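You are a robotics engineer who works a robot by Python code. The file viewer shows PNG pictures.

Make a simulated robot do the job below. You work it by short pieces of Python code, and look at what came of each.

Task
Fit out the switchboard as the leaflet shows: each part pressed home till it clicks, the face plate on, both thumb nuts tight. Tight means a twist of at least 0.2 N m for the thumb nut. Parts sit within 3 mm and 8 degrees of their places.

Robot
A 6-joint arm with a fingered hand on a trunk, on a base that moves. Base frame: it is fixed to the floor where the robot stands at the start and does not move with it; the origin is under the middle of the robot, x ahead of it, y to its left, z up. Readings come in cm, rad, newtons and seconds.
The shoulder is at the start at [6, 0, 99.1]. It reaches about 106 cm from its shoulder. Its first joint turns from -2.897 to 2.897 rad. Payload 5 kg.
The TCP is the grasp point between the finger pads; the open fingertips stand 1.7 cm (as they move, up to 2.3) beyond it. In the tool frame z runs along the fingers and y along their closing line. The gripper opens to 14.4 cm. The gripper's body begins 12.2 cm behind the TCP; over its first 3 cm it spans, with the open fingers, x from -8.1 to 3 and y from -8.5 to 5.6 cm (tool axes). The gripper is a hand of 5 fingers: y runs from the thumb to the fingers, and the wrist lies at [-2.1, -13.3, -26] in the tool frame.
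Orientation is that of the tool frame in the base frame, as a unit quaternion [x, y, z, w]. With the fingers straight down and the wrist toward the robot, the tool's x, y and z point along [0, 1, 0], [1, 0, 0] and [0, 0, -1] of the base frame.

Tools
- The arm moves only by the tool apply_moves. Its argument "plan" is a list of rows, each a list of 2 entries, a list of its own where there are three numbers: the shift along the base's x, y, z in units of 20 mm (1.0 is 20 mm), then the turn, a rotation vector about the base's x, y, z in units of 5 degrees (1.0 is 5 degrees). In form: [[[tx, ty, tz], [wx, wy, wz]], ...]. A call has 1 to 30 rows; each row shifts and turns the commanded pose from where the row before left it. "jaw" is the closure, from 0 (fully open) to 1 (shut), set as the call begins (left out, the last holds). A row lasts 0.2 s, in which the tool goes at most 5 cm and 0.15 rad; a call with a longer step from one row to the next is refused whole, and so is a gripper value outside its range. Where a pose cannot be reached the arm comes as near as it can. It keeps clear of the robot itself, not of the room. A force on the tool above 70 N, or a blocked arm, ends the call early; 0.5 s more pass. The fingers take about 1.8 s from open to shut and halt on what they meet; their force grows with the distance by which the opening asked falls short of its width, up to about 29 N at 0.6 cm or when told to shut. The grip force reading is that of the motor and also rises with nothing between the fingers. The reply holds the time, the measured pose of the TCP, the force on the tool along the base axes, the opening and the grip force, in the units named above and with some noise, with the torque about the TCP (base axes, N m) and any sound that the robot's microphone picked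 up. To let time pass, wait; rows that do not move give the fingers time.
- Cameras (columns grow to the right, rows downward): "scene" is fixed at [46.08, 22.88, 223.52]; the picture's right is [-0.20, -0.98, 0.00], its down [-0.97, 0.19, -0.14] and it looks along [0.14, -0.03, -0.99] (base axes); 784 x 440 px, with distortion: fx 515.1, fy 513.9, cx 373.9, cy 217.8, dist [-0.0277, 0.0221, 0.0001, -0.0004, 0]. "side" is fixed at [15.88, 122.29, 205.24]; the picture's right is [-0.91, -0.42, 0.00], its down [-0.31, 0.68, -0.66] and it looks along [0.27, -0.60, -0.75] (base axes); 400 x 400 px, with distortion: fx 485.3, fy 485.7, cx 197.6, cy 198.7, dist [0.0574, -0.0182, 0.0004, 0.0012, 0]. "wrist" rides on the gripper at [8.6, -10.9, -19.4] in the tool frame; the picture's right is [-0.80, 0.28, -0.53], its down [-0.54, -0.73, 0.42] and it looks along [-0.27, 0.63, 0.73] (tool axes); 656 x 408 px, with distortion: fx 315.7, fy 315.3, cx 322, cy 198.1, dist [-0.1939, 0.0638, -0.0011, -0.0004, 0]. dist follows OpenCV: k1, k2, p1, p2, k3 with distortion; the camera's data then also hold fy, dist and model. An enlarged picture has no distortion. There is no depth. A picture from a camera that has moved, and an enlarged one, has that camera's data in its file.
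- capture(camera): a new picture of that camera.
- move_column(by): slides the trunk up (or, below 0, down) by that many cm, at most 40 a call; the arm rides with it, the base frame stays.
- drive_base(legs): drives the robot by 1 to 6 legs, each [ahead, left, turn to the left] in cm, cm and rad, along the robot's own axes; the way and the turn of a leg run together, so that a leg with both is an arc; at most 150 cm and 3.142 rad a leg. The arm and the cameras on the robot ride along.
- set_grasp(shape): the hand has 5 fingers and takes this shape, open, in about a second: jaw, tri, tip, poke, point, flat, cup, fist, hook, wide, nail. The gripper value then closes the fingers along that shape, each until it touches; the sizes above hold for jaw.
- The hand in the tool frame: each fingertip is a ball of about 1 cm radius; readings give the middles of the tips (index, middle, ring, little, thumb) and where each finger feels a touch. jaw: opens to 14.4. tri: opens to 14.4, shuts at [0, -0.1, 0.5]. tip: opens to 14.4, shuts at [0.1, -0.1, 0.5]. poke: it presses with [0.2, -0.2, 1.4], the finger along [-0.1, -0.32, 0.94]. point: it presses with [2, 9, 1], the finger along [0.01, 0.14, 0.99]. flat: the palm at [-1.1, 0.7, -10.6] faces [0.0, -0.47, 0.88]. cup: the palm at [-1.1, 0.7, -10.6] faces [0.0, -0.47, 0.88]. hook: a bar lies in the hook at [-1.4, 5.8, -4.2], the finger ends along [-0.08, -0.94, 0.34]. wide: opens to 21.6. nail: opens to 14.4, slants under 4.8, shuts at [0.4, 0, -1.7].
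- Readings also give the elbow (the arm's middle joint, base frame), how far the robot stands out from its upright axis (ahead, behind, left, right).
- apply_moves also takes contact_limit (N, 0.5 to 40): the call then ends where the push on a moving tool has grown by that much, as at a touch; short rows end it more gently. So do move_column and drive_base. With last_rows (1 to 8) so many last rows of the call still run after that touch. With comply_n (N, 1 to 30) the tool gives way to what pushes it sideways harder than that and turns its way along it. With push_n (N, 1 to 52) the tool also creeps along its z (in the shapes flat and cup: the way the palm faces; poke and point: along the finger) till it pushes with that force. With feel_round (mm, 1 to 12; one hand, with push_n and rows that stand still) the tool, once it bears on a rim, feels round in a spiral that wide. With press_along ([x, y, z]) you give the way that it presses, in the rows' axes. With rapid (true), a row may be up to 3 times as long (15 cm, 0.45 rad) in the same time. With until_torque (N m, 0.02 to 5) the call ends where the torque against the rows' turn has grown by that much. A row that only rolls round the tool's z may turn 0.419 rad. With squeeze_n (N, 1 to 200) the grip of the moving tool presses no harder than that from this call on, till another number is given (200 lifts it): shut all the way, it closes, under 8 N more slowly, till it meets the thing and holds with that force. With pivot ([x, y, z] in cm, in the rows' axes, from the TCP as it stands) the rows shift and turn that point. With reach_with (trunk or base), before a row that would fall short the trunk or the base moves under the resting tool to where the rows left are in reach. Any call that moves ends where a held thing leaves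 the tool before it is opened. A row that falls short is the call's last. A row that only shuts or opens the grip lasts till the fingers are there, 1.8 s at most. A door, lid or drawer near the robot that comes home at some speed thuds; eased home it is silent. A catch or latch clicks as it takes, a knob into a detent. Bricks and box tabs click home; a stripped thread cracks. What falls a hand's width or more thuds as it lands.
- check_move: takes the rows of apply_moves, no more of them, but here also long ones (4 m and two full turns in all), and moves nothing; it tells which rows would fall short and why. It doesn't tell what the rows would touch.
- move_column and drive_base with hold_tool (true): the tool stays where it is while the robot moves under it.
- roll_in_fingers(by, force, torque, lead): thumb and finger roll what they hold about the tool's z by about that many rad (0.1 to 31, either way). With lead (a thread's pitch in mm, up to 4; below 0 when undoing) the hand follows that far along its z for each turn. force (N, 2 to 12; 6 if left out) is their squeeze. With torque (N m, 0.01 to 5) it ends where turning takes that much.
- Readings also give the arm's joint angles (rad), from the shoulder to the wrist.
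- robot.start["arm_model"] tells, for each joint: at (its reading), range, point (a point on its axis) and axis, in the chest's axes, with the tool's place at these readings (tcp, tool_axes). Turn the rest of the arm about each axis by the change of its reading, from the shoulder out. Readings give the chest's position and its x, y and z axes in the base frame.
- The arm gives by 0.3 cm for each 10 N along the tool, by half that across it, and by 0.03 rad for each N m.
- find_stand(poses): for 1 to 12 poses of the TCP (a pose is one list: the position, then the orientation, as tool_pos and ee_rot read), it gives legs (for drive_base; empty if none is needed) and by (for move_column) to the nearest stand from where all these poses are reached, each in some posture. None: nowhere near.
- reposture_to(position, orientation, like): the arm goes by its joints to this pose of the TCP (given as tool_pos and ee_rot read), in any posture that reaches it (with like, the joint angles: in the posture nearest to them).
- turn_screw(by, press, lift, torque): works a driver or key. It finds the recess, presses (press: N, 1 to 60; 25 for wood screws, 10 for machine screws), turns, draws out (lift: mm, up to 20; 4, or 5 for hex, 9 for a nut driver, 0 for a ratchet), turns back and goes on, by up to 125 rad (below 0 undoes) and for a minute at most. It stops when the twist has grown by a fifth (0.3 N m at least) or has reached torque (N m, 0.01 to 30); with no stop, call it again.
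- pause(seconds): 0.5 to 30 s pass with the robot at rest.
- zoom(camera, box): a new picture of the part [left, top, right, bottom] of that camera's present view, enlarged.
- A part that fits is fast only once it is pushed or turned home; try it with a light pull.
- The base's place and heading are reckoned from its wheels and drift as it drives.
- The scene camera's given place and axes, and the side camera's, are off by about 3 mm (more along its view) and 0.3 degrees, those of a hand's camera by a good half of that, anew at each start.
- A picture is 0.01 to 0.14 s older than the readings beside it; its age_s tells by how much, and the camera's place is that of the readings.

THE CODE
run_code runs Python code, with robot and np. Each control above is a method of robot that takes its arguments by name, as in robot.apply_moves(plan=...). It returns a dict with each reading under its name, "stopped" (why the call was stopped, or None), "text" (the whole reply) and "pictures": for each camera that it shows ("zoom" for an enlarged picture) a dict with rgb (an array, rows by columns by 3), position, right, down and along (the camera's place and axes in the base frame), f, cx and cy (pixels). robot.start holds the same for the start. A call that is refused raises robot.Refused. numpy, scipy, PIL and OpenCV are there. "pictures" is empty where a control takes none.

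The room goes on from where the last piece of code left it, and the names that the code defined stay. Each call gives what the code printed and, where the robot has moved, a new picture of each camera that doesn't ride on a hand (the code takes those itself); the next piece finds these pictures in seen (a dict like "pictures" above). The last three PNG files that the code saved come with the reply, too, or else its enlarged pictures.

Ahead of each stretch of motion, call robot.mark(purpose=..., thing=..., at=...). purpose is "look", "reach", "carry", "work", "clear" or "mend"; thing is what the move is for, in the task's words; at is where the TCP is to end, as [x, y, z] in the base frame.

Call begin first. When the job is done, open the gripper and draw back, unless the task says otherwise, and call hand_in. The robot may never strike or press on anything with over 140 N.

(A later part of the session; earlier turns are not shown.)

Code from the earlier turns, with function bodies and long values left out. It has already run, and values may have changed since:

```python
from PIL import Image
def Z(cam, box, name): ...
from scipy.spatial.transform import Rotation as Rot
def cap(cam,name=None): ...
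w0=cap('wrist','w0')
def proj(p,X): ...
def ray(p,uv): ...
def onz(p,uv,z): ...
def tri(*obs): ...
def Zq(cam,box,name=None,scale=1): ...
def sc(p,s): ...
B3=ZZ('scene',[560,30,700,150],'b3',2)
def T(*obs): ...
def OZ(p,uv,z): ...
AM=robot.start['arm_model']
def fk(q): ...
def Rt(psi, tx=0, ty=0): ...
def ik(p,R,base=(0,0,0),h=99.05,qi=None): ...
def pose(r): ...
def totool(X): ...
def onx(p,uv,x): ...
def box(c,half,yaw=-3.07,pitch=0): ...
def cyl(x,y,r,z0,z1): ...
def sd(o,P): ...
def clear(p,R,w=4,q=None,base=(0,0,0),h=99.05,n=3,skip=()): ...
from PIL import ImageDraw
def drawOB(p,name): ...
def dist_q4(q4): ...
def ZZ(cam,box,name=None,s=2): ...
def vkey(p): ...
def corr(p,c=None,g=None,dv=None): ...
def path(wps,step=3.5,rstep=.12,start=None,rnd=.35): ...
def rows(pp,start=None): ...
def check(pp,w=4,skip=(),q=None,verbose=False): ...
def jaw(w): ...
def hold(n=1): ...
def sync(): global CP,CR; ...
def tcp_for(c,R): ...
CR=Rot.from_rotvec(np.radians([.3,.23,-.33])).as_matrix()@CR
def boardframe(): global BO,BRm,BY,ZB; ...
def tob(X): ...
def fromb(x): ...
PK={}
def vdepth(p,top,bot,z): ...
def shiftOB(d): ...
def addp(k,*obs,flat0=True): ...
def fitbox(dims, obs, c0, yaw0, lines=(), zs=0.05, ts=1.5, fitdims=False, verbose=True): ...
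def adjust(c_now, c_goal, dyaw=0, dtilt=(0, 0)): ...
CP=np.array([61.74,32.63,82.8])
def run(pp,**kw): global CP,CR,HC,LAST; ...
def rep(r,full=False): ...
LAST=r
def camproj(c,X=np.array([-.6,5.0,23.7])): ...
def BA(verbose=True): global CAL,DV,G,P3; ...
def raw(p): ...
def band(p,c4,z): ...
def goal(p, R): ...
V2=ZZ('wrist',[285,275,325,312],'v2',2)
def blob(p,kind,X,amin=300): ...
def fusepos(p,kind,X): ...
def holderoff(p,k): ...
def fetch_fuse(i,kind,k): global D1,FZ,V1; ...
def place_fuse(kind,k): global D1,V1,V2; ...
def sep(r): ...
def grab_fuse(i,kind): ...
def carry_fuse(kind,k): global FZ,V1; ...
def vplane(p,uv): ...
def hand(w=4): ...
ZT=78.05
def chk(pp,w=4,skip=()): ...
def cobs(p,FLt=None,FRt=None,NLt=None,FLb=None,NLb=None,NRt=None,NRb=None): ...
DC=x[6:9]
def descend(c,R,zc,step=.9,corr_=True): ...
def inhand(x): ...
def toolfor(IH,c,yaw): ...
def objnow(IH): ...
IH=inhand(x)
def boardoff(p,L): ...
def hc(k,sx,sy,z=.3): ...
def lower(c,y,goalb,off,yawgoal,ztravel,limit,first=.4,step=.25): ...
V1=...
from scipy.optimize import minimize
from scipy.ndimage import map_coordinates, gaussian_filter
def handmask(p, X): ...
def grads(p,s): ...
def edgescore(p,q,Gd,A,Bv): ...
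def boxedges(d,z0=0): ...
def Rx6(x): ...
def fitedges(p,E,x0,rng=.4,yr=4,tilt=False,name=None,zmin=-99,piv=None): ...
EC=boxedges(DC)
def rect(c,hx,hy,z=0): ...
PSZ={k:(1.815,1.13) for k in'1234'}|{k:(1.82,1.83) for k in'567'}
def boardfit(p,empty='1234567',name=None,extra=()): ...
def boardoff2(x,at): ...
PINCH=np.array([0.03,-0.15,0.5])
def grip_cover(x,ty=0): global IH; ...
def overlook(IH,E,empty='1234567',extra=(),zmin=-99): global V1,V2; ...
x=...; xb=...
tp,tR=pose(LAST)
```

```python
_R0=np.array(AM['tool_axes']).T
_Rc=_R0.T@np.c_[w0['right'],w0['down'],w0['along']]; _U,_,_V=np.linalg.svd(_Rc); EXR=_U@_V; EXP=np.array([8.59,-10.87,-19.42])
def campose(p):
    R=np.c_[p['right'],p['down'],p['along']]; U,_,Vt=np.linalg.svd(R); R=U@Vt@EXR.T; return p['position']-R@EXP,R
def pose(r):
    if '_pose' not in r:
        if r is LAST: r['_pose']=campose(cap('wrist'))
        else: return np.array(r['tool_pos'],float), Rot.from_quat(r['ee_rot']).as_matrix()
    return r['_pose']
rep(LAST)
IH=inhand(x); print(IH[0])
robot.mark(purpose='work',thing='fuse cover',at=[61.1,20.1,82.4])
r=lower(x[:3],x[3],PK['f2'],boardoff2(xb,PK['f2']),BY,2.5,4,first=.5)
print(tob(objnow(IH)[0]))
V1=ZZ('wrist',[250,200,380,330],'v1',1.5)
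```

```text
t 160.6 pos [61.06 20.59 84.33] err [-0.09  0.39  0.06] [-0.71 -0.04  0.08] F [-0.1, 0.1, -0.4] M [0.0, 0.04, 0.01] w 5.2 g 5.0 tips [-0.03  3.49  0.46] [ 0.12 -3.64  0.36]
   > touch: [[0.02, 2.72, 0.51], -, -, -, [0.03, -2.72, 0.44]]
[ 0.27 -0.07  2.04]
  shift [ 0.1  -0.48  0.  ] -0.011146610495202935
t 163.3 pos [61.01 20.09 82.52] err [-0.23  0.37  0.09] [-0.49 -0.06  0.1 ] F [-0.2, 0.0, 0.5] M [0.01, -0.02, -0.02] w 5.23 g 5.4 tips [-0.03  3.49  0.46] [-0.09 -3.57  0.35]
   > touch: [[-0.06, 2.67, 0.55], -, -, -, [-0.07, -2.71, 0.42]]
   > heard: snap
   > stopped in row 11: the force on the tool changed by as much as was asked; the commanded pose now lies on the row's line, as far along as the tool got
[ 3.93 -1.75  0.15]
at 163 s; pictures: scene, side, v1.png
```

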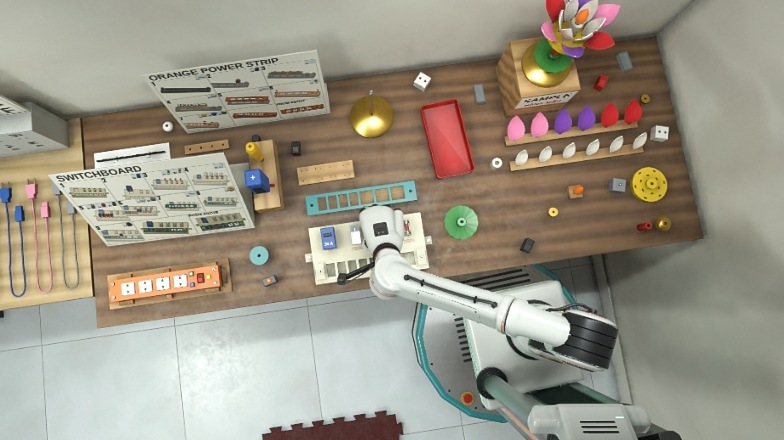

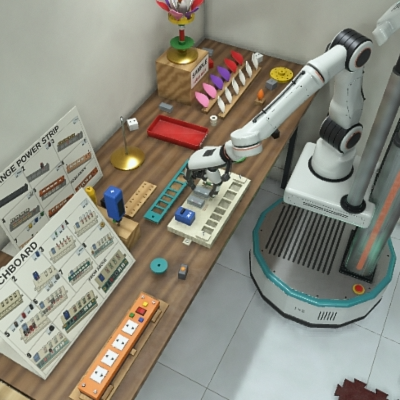

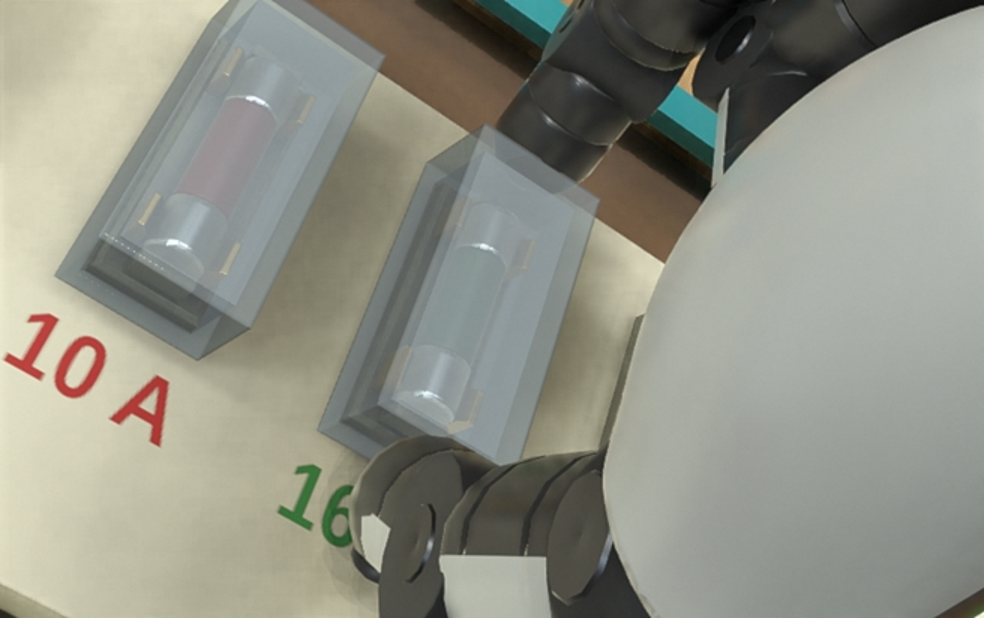

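```python
robot.mark(purpose='clear',thing='fuse cover',at=[61.2,20,85.5])
r=run(hold(1),jaw=jaw(6.3))
R=Rt(3.3,0,-20); p=tcp_for((95.0,-18.3,82.3),R)
robot.mark(purpose='reach',thing='fuse cover',at=[float(p[0]),float(p[1]),80.0])
pp=path([(CP+[0,0,3.5],CR),((68,14,88),Rt(-3,0,-5)),((88,-12,88),Rt(2,0,-18)),(p+[-1,1,3],R),(p,R)],step=3.3,rstep=.14)
if chk(pp,6.4):
    r=run(pp)
    V1=ZZ('wrist',[240,200,380,340],None,2)
    x=fitedges(V1,EC,[95.0,-18.3,ZT+.03,3.3,0,0],name='e0',rng=.5)
    w=cap('wrist','w')
```

```text
t 165.3 pos [61.13 20.01 82.5 ] err [-0.11  0.29  0.07] [-0.51 -0.07  0.09] F [0.5, 0.4, 0.4] M [-0.03, 0.05, 0.02] w 6.34 g 0.1 tips [0.   4.26 0.51] [-0.06 -4.48  0.35]
   > mean force: [-0.02, 0.41, 0.37]
rows 19 ikerr 0.00 maxdq 0.08 min|q6| 0.69 qend [-0.14  0.41  1.57 -0.79  0.69  0.21] [(2.1, 'samplebox', 'curl', (95, -18, 83)), (3.7, 'board', 'idx', (61, 20, 84)), (4.5, 'table', 'idx', (95, -18, 83)), (4.8, 'lampfoot', 'curl', (95, -18, 83))]
every row is in reach
t 170.0 pos [ 95.09 -17.91  82.92] err [-0.05  0.24  0.14] [-0.54 -0.18  0.35] F [0.1, 0.0, -0.1] M [0.01, 0.0, -0.02] w 6.32 g 0.0 tips [0.   4.26 0.51] [-0.06 -4.48  0.35]
  edges [ 95.01 -18.37  78.08  -2.7    0.     0.  ] moved [ 0.01 -0.07  0.   -6.    0.    0.  ] n 232 score 0.261
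at 170 s; pictures: scene, side, e0.png, w.png
```

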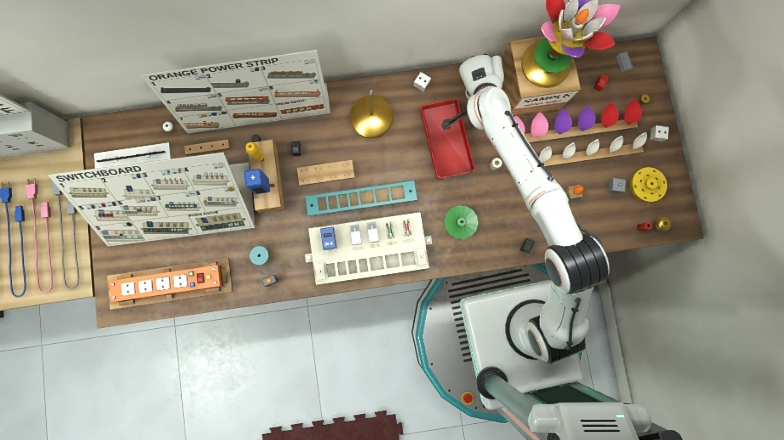

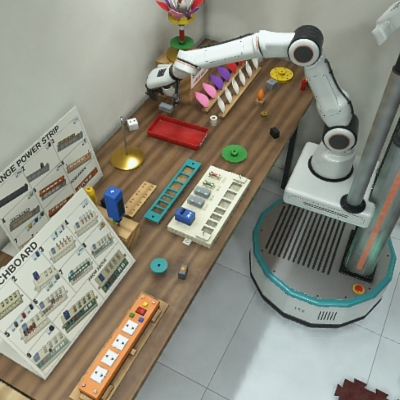

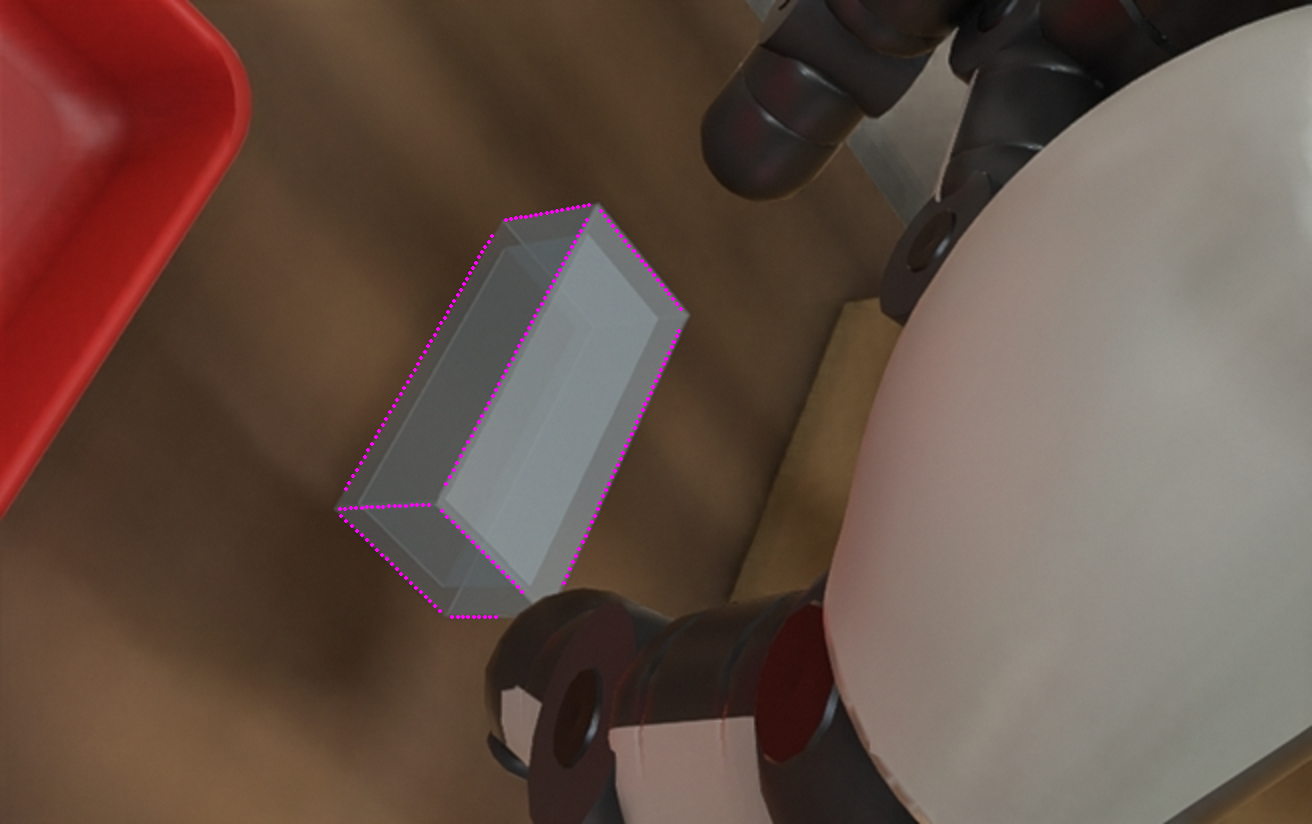

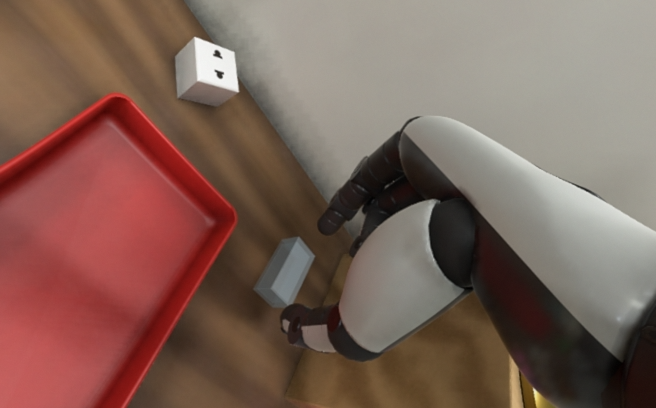

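```python
SK1=ZZ('wrist',[160,25,260,120],'sk1',1.5)
CR=CR@Rot.from_rotvec(np.radians([0,-.45,0])).as_matrix(); CP=CP+[-.08,.22,.05]
if grip_cover(x,-20):
    p,R=toolfor(IH,fromb(PK['f3']*[1,1,0]+[0,0,1.8]),BY)
    robot.mark(purpose='carry',thing='fuse cover',at=[float(p[0]),float(p[1]),82.3])
    pp=path([(CP+[0,.3,4.0],CR),((88,-12,87.5),CR),(p+[3,-1,3],R),(p,R)],step=3.0,rstep=.14)
    if chk(pp,5.3):
        r=run(pp); x,xb=overlook(IH,EC); print(tob(x[:3]),boardoff2(xb,PK['f3']))
```

```text
clear [(1.7, 'samplebox', 'curl'), (4.0, 'tray', 'thumb'), (4.9, 'backwall', 'idx')]
t 171.3 pos [ 95.14 -18.19  80.1 ] err [-0.    0.06  0.05] [ 0.04 -0.42 -0.01] F [1.1, -0.1, -0.5] M [-0.03, 0.03, 0.0] w 6.32 g 0.2 tips [0.   4.26 0.51] [-0.06 -4.48  0.35]
t 173.3 pos [ 95.14 -18.2   80.12] err [-0.01  0.05  0.07] [-0.05 -0.43  0.08] F [-0.1, -0.4, 0.5] M [-0.01, 0.02, -0.01] w 5.15 g 5.2 tips [0.   3.51 0.47] [-0.06 -3.65  0.34]
   > mean force: [0.09, 0.11, -0.11]
   > touch: [[0.05, 2.68, 0.59], -, -, -, [0.0, -2.62, 0.41]]
  edges [ 95.1  -18.29  78.08  -3.94   0.     0.  ] moved [ 0.09  0.08  0.   -1.24  0.    0.  ] n 174 score 0.355
in hand [ 0.61 -0.05  1.95]
rows 20 ikerr 0.00 maxdq 0.07 min|q6| 0.75 qend [-1.09  0.18  1.86 -1.2   1.43  0.93] [(1.8, 'samplebox', 'curl', (95, -18, 81)), (3.2, 'table', 'idx', (95, -18, 81)), (3.6, 'board', 'idx', (61, 16, 84)), (4.5, 'lampfoot', 'curl', (95, -18, 84))]
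every row is in reach
t 178.4 pos [60.93 15.7  84.25] err [0.05 0.12 0.09] [ 0.08 -0.08  0.35] F [-0.2, -0.3, -0.5] M [0.0, -0.03, -0.02] w 5.25 g 4.6 tips [0.   3.51 0.47] [-0.04 -3.63  0.43]
   > touch: [[-0.02, 2.69, 0.51], -, -, -, [-0.11, -2.71, 0.34]]
  edges [60.9  15.54 82.21 -0.94 -0.21 -0.17] moved [ 0.   -0.08 -0.    1.83 -0.28 -0.1 ] n 193 score 0.264
  edges [57.18 22.25 80.33 -3.17  0.    0.  ] moved [ 0.05 -0.04  0.   -0.05  0.    0.  ] n 623 score 0.294
[ 4.13 -6.54  1.89] [ 0.05 -0.04  0.  ]
at 178 s; pictures: scene, side, e0.png, e1.png, e2.png
```

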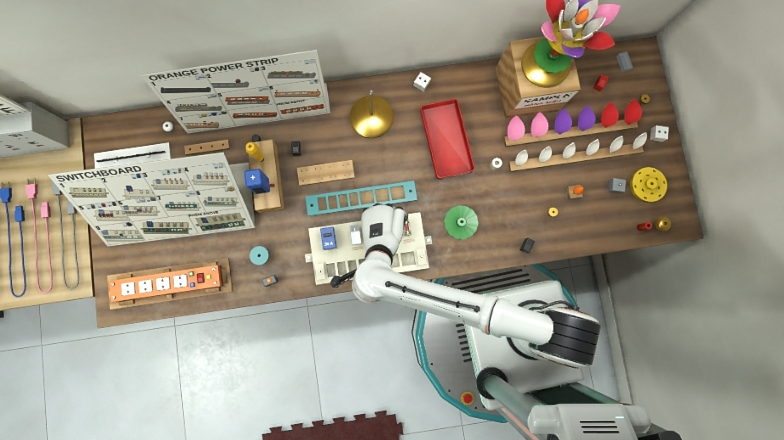

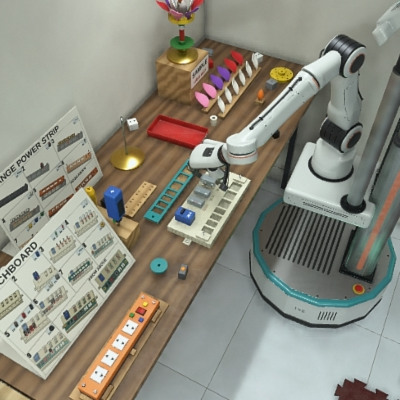

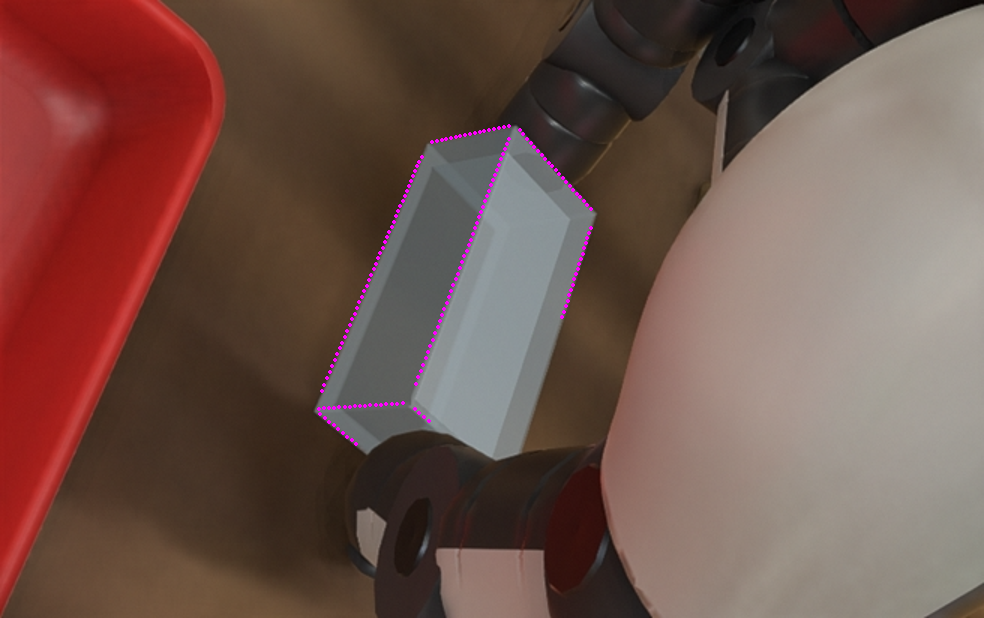

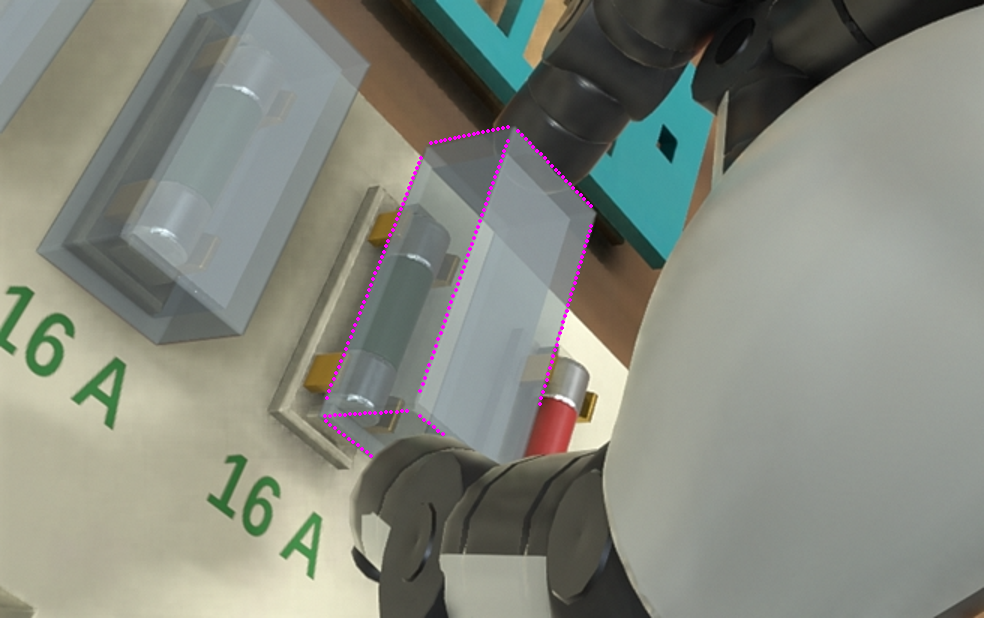

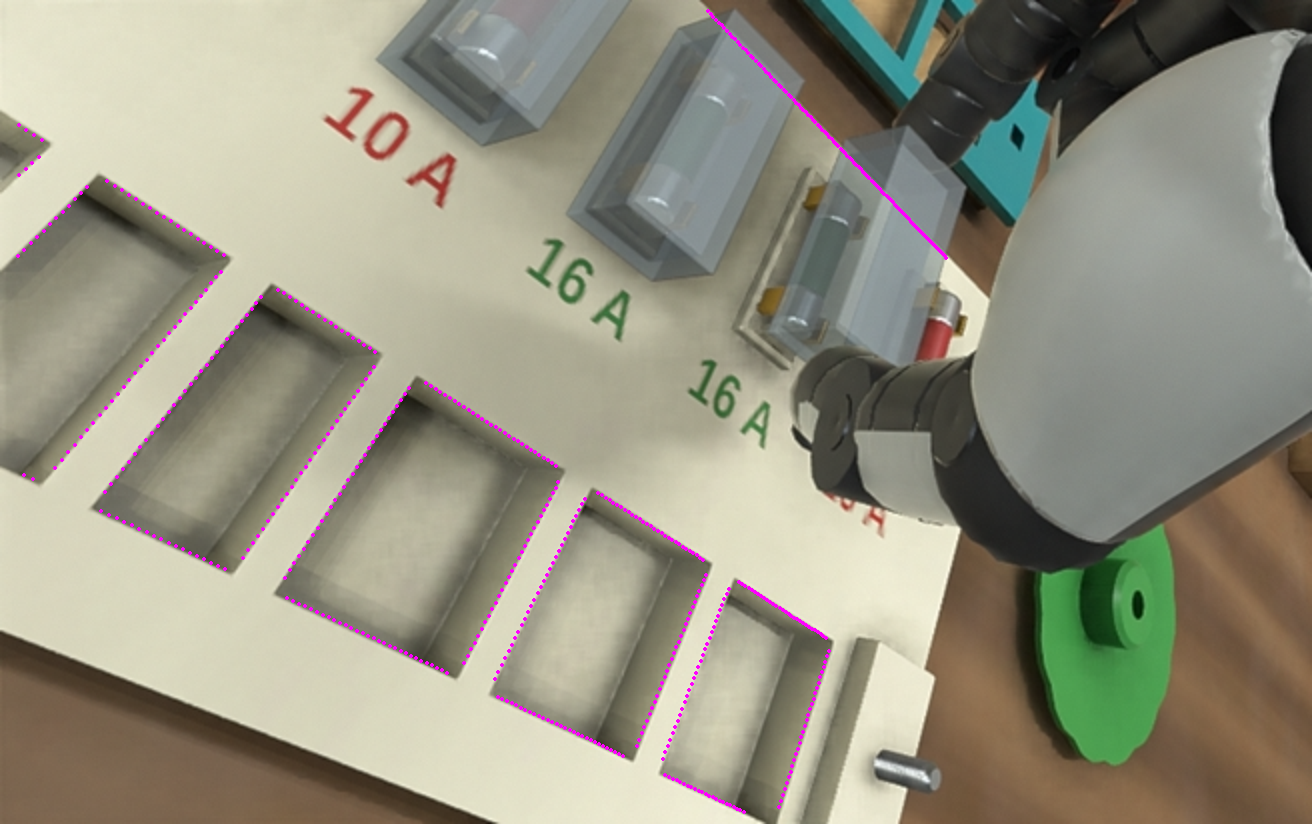

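```python
IH=inhand(x)
robot.mark(purpose='work',thing='fuse cover',at=[60.9,15.6,82.3])
r=lower(x[:3],x[3],PK['f3'],boardoff2(xb,PK['f3']),BY,2.5,4,first=.5)
print(tob(objnow(IH)[0]))
V1=ZZ('wrist',[250,200,380,330],'v1',1.5)
```

```text
shift [-0.01 -0.1   0.  ] -2.181712979309296
t 181.1 pos [60.81 15.62 82.42] err [-0.07  0.13  0.06] [ 0.09 -0.1   0.39] F [0.4, 1.0, 0.6] M [-0.02, -0.06, -0.02] w 5.26 g 5.5 tips [0.   3.51 0.47] [-0.05 -3.56  0.42]
   > touch: [[-0.03, 2.76, 0.45], -, -, -, [0.0, -2.68, 0.46]]
   > heard: snap
   > stopped in row 11: the force on the tool changed by as much as was asked; the commanded pose now lies on the row's line, as far along as the tool got
[ 4.01 -6.63  0.06]
at 181 s; pictures: scene, side, v1.png
```

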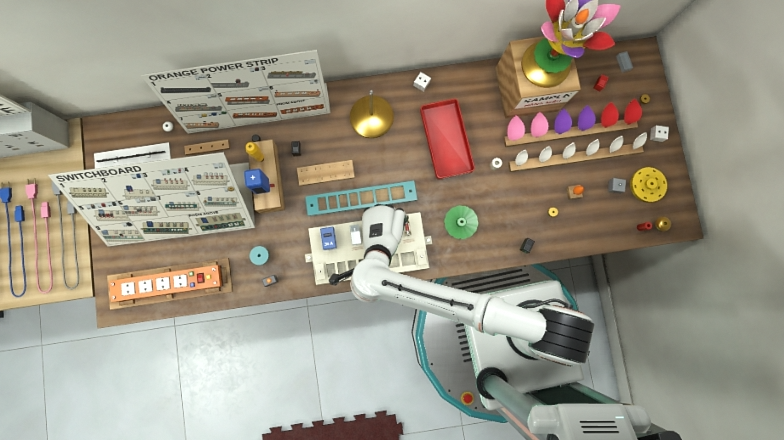

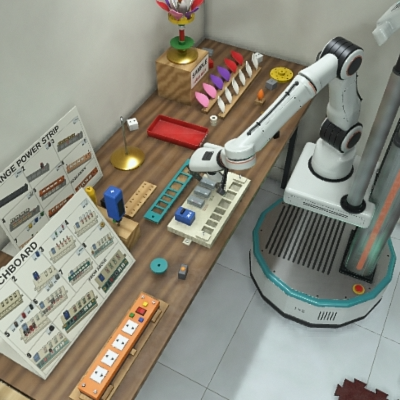

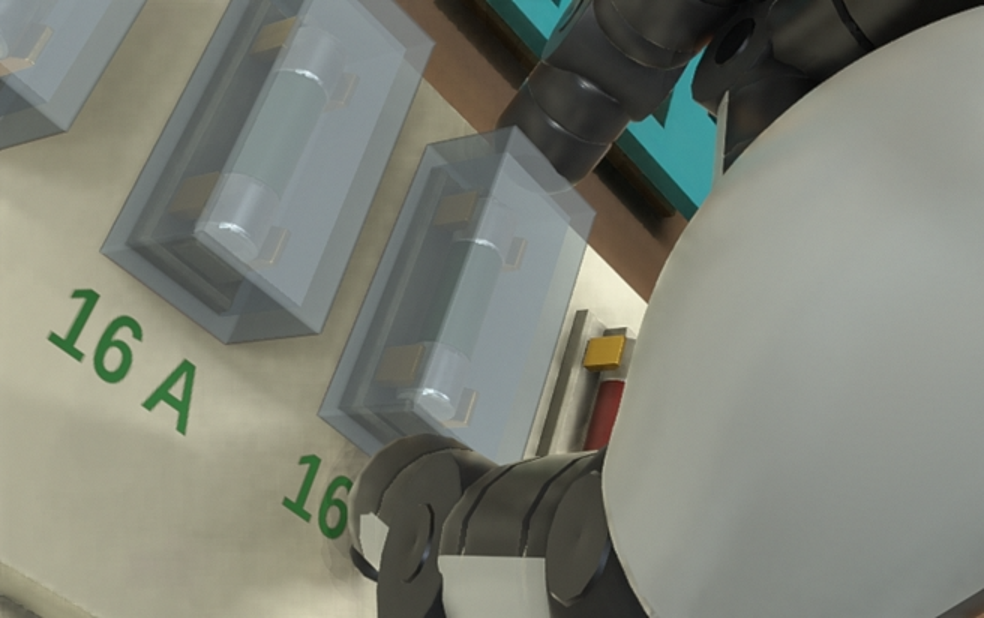

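```python
robot.mark(purpose='clear',thing='fuse cover',at=[61,15.6,85.5])
r=run(hold(1),jaw=jaw(6.3))
B3f=dict(B3); B3f['cam']='scene'
x=fitedges(B3,EC,[96.5,-63.2,ZT+.03,2,0,0],rng=.6,yr=6)
R=Rt(x[3],0,-12); p=tcp_for((x[0]-.8,x[1],83.0),R)
robot.mark(purpose='reach',thing='fuse cover',at=[float(x[0]),float(x[1]),80.0])
pp=path([(CP+[0,0,4],CR),((68,0,90),Rt(-8,0,-15)),((73,-25,92),Rt(-15,0,-12)),((76,-48,92),Rt(-12,0,-12)),((87,-61,91.5),Rt(-3,0,-12)),(p+[-1.5,0,5],R),(p,R)],step=4,rstep=.14)
if chk(pp,6.4):
    pass
```

```text
t 182.6 pos [60.8  15.59 82.42] err [-0.07  0.11  0.06] [ 0.08 -0.07  0.36] F [0.3, -0.2, -0.5] M [0.01, 0.0, 0.02] w 6.39 g 0.0 tips [0.03 4.2  0.47] [-0.07 -4.27  0.4 ]
   > mean force: [0.08, 0.39, 0.23]
  edges [ 96.24 -62.88  78.08   3.69   0.     0.  ] moved [-0.26  0.32  0.    1.69  0.    0.  ] n 246 score 0.252
rows 27 ikerr 0.00 maxdq 0.19 min|q6| 0.71 qend [ 0.62  0.82  0.89  0.09  0.96 -1.16] [(2.2, 'backwall', 'idx', (96, -63, 83)), (3.1, 'pB4', 'tip', (77, -49, 92)), (3.3, 'pB5', 'tip', (77, -49, 92)), (3.6, 'pB1', 'tip', (72, -22, 92))]
every row is in reach
at 183 s; pictures: scene, side
```

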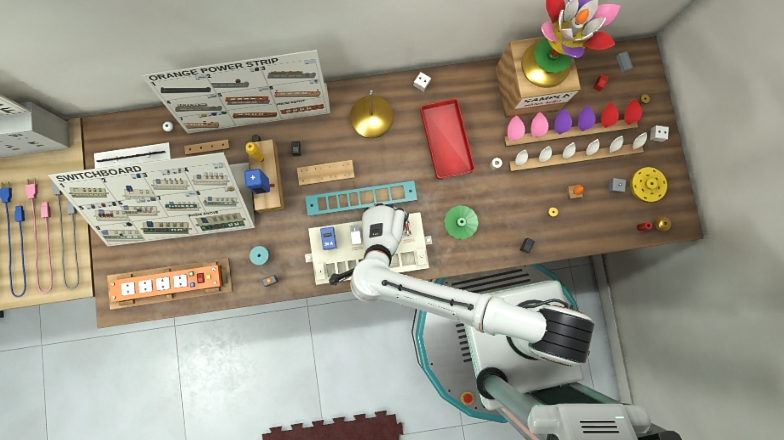

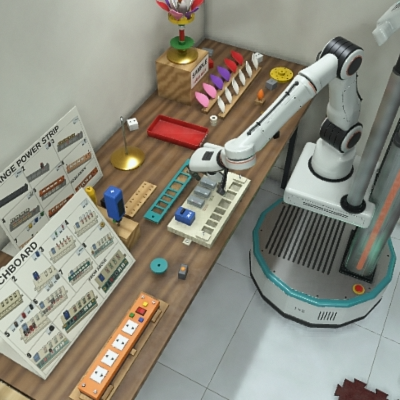

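```python
r=run(pp)
V1=ZZ('wrist',[240,190,380,340],None,2)
x=fitedges(V1,EC,x,name='e0',rng=.6)
w=cap('wrist','w')
S1=ZZ('scene',[590,20,730,130],'s1',1.5)
RS=ZZ('wrist',[100,190,260,340],None,2)
```

```text
t 189.1 pos [ 95.49 -62.77  83.7 ] err [-0.1   0.03  0.21] [ 0.16 -0.43 -0.05] F [-1.1, 0.7, 0.6] M [0.0, -0.02, -0.01] w 6.46 g 0.2 tips [0.03 4.2  0.47] [-0.07 -4.27  0.4 ]
  edges [ 96.29 -63.06  78.08   3.88   0.     0.  ] moved [ 0.05 -0.19  0.    0.19  0.    0.  ] n 246 score 0.262
at 189 s; pictures: scene, side, e0.png, w.png, s1.png
```

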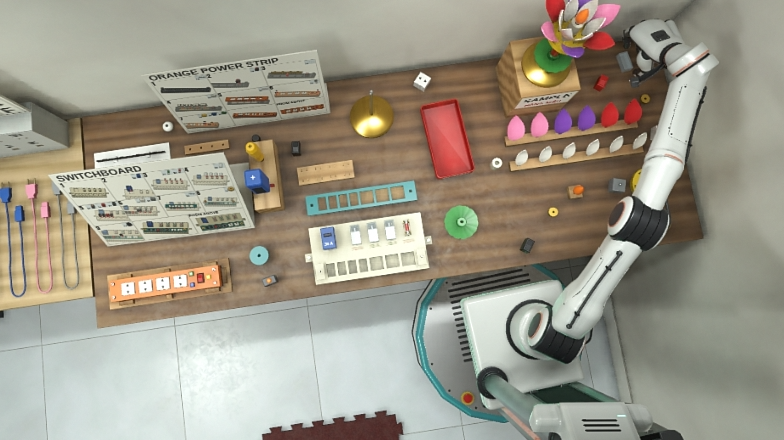

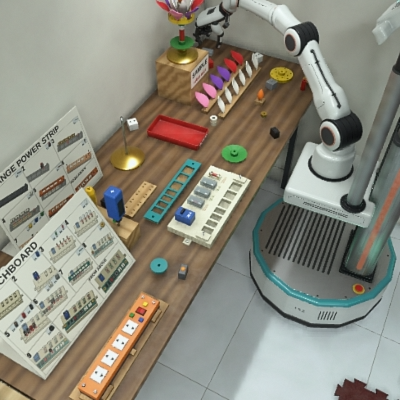

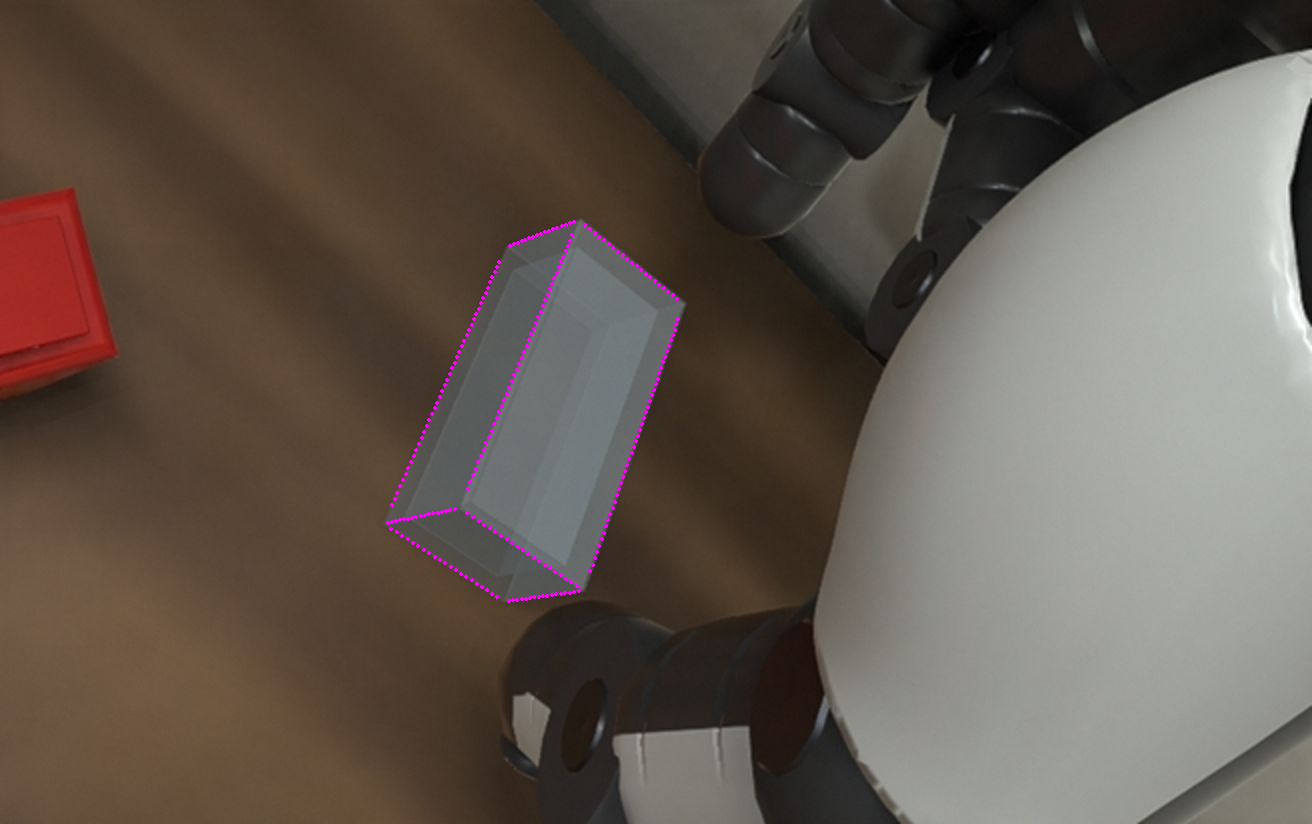

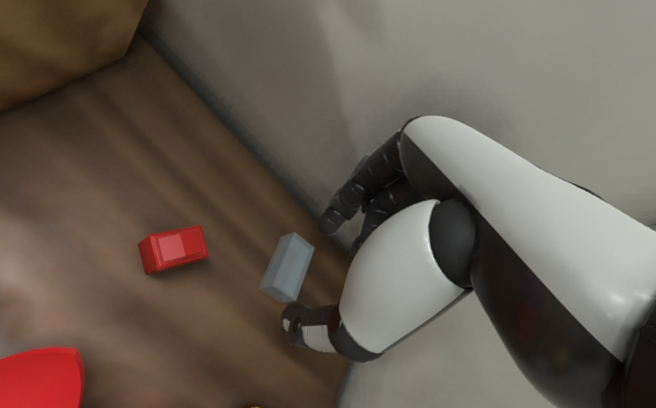

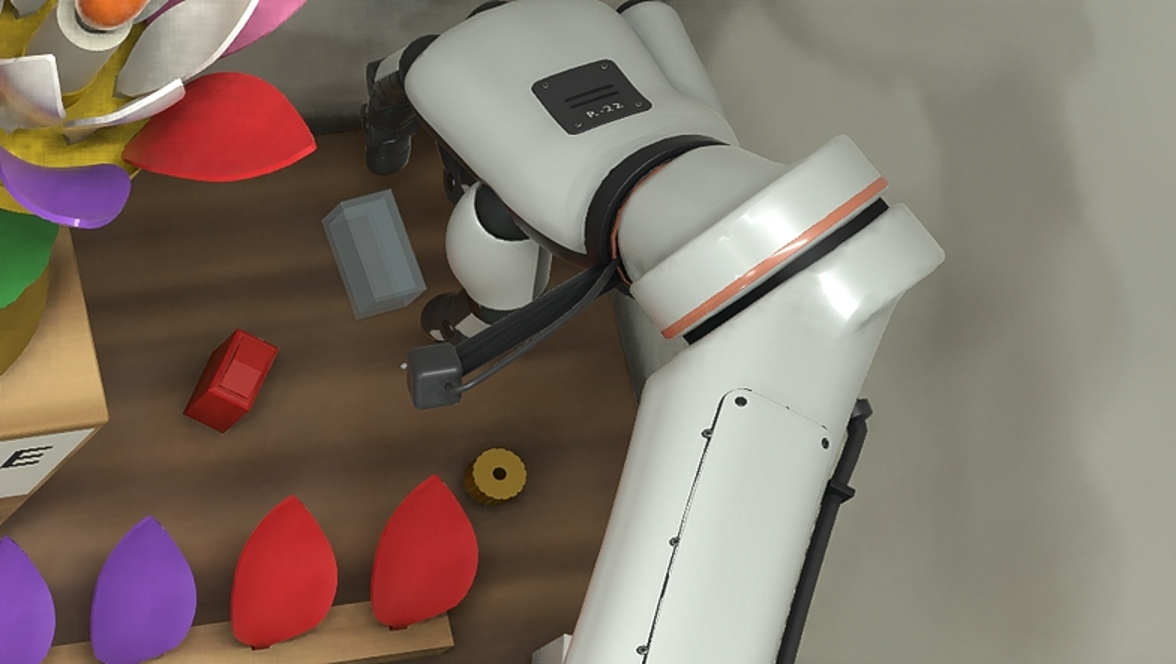

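```python
def descend(c,R,zc,step=.9,corr_=True,via=2.4):
    p=tcp_for(np.r_[c[:2],zc],R); tp,tR=pose(LAST)
    if corr_: p+=(CP-tp)*[.7,.7,.4]
    print('  clear',clear(p,R,LAST['width'],n=3,skip=('table',)))
    w=[(p+[0,0,via],R)] if CP[2]-p[2]>via+.2 else []
    return run(path(w+[(p,R)],step=step))
if grip_cover(x,-12):
    p,R=toolfor(IH,fromb(PK['f4']*[1,1,0]+[0,0,1.8]),BY)
    robot.mark(purpose='carry',thing='fuse cover',at=[float(p[0]),float(p[1]),82.3])
    Ry=lambda a: Rot.from_euler('z',a,degrees=True).as_matrix()@R
    pp=path([(CP+[-.6,0,4],CR),(CP+[-2.5,0,9],CR),((86,-61,92),Ry(0)),((76,-48,92.5),Ry(-10)),((73,-25,92),Ry(-12)),((68,-4,90),Ry(-5)),(p+[1,-1,3],R),(p,R)],step=3.7,rstep=.14)
    if chk(pp,5.3):
        r=run(pp); x,xb=overlook(IH,EC); print(tob(x[:3]),boardoff2(xb,PK['f4']))
```

```text
clear [(1.3, 'backwall', 'idx'), (6.0, 'pA6', 'thumb'), (6.1, 'rightwall', 'curl')]
t 190.6 pos [ 96.36 -62.92  80.15] err [-0.14  0.08  0.17] [ 0.38 -0.22  0.3 ] F [0.1, -1.0, 0.4] M [0.01, 0.02, 0.01] w 6.46 g 0.0 tips [0.03 4.2  0.47] [-0.07 -4.27  0.4 ]
t 192.6 pos [ 96.36 -62.92  80.21] err [-0.14  0.08  0.23] [ 0.35 -0.26  0.31] F [-0.8, 1.0, -0.1] M [-0.06, 0.0, -0.01] w 5.21 g 5.3 tips [0.01 3.56 0.5 ] [ 0.08 -3.62  0.35]
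   > mean force: [-0.11, 0.05, -0.11]
   > touch: [[0.0, 2.72, 0.45], -, -, -, [-0.01, -2.71, 0.39]]
  edges [ 96.43 -63.    78.08   2.86   0.     0.  ] moved [ 0.14  0.06  0.   -1.02  0.    0.  ] n 172 score 0.295
in hand [0.35 0.06 2.11]
rows 28 ikerr 0.00 maxdq 0.18 min|q6| 0.72 qend [-1.   -0.03  2.08 -1.11  1.21  1.02] [(1.7, 'backwall', 'curl', (96, -63, 82)), (3.4, 'pB1', 'tip', (72, -23, 92)), (3.5, 'pB4', 'tip', (76, -48, 92)), (3.5, 'table', 'idx', (96, -63, 82))]
every row is in reach
t 199.3 pos [60.45 10.75 84.36] err [-0.07 -0.04  0.1 ] [0.08 0.07 0.26] F [1.1, 0.3, 0.0] M [0.01, -0.02, 0.01] w 5.05 g 5.0 tips [0.01 3.56 0.5 ] [-0.03 -3.65  0.38]
   > touch: [[-0.03, 2.72, 0.52], -, -, -, [-0.1, -2.69, 0.46]]
  edges [60.49 10.65 82.24 -0.4  -0.53 -1.5 ] moved [-0.02 -0.02  0.01  2.47 -0.6  -1.58] n 178 score 0.246
  edges [57.08 22.23 80.33 -3.12  0.    0.  ] moved [-0.05 -0.07  0.   -0.    0.    0.  ] n 473 score 0.338
[  3.99 -11.45   1.91] [-0.05 -0.07  0.  ]
at 199 s; pictures: scene, side, e0.png, e1.png, e2.png
```

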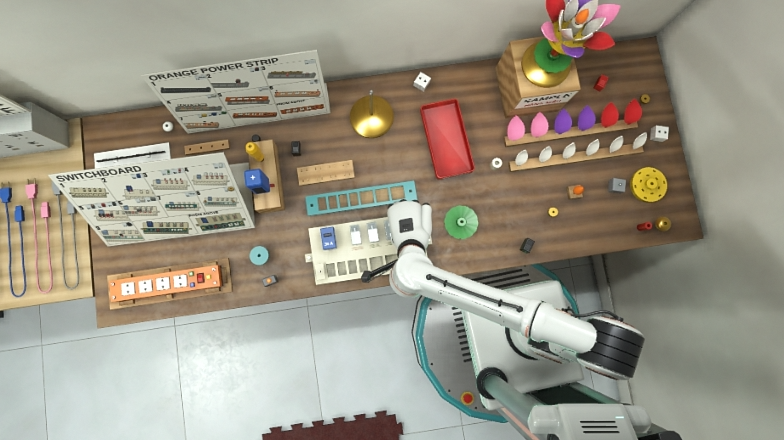

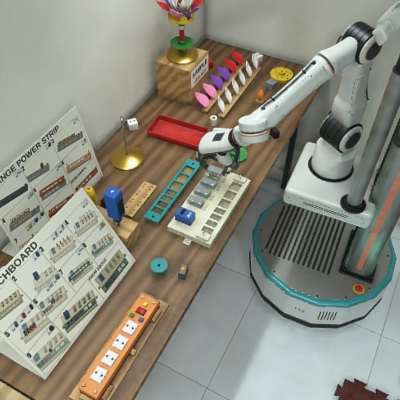

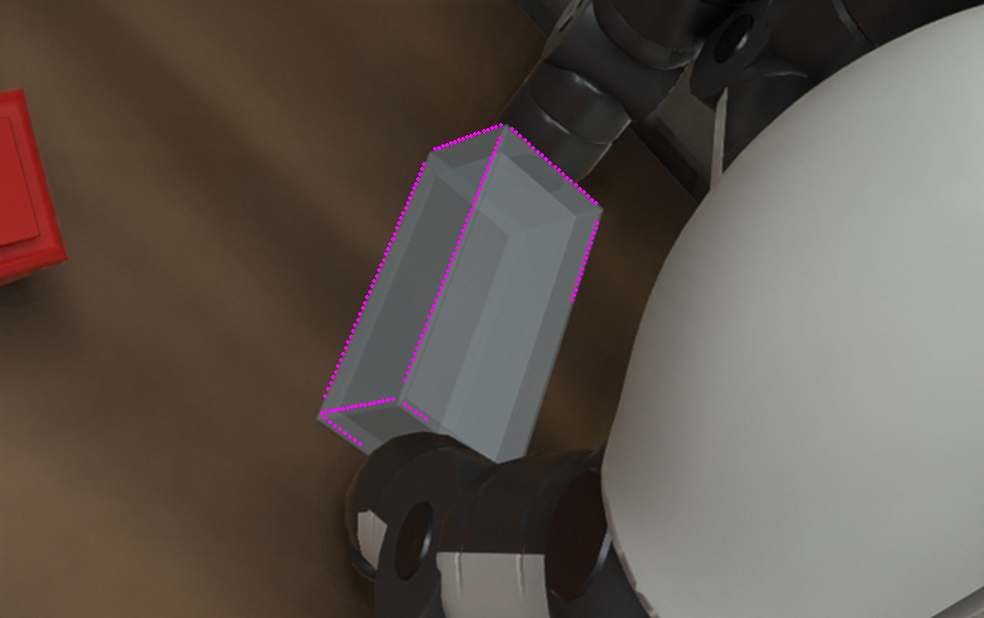

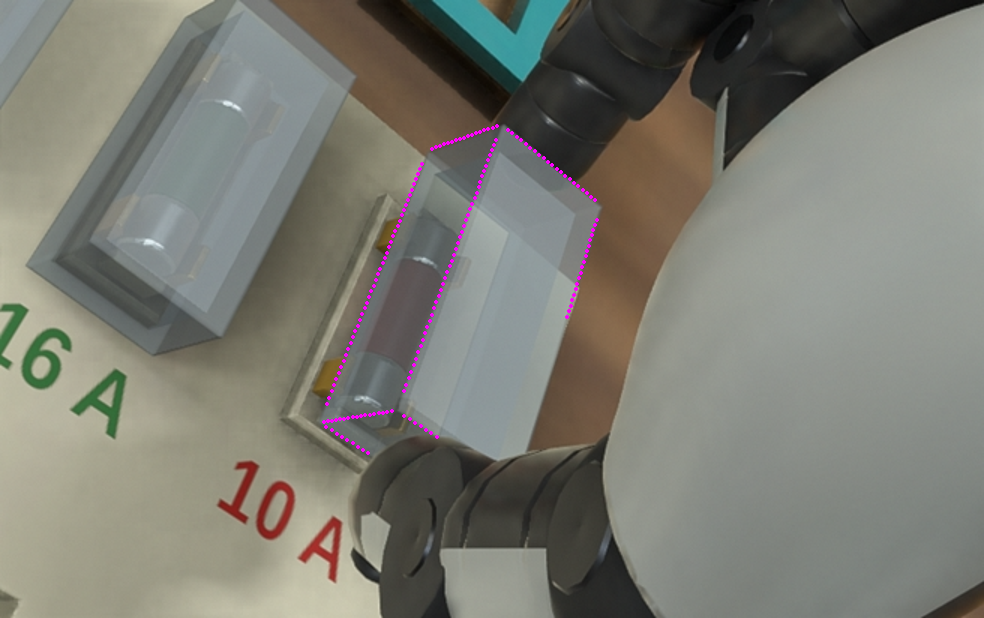

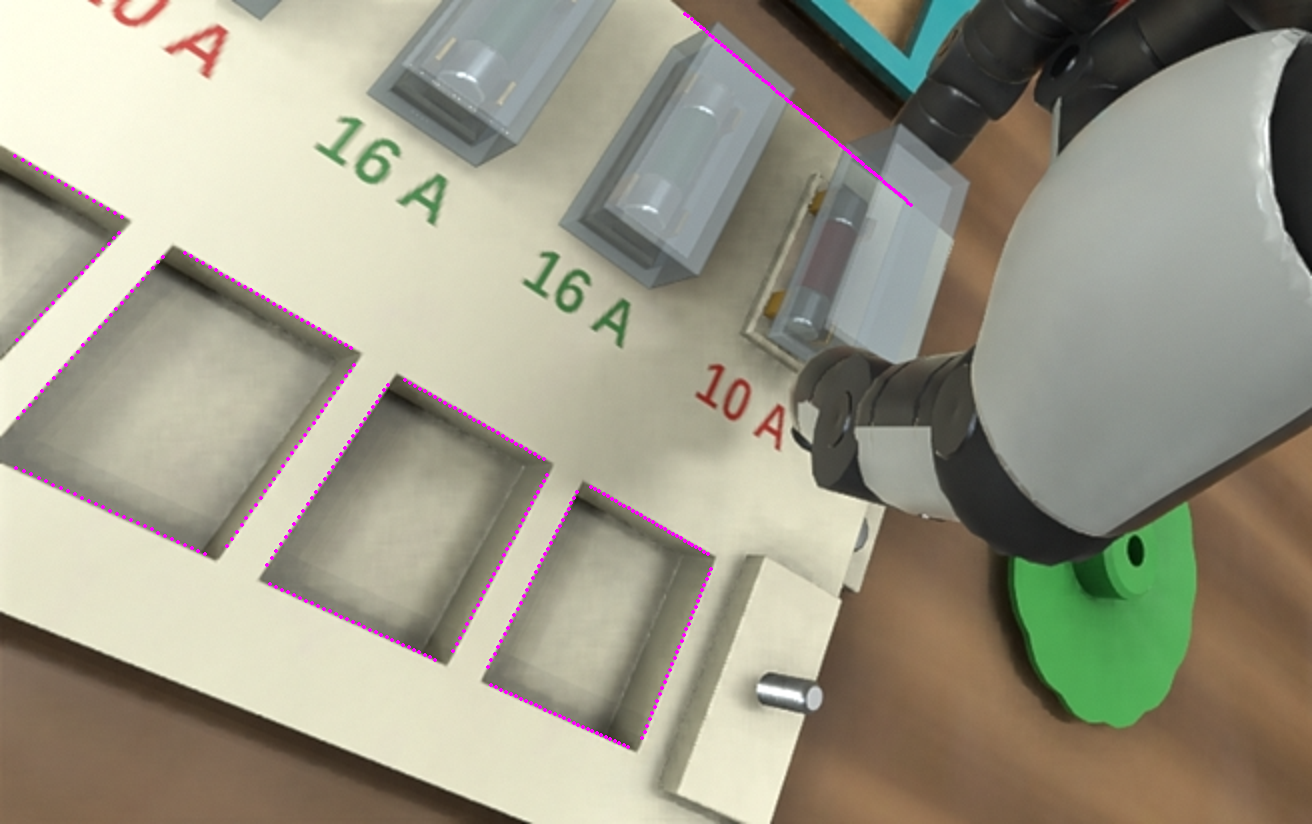

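```python
IH=inhand(x)
robot.mark(purpose='work',thing='fuse cover',at=[60.6,10.8,82.4])
r=lower(x[:3],x[3]-.3,PK['f4'],boardoff2(xb,PK['f4']),BY,2.5,4,first=.5)
print(tob(objnow(IH)[0]))
V1=ZZ('wrist',[250,200,380,330],'v1',1.5)
Image.fromarray(RS['rgb']).save('rs.png'); Image.fromarray(SK1['rgb']).save('sk1.png')
```

```text
shift [ 0.04 -0.01  0.  ] -2.421013108476984
t 202.0 pos [60.58 10.7  82.56] err [ 0.02 -0.08 -0.04] [-0.06 -0.28  0.54] F [-0.4, -0.2, 0.3] M [-0.04, 0.01, 0.02] w 4.98 g 4.1 tips [-0.01  3.54  0.59] [-0.01 -3.61  0.34]
   > touch: [[0.02, 2.82, 0.54], -, -, -, [-0.01, -2.55, 0.46]]
   > heard: snap
   > stopped in row 11: the force on the tool changed by as much as was asked; the commanded pose now lies on the row's line, as far along as the tool got
[  4.13 -11.49   0.1 ]
at 202 s; pictures: scene, side, v1.png, rs.png, sk1.png
```

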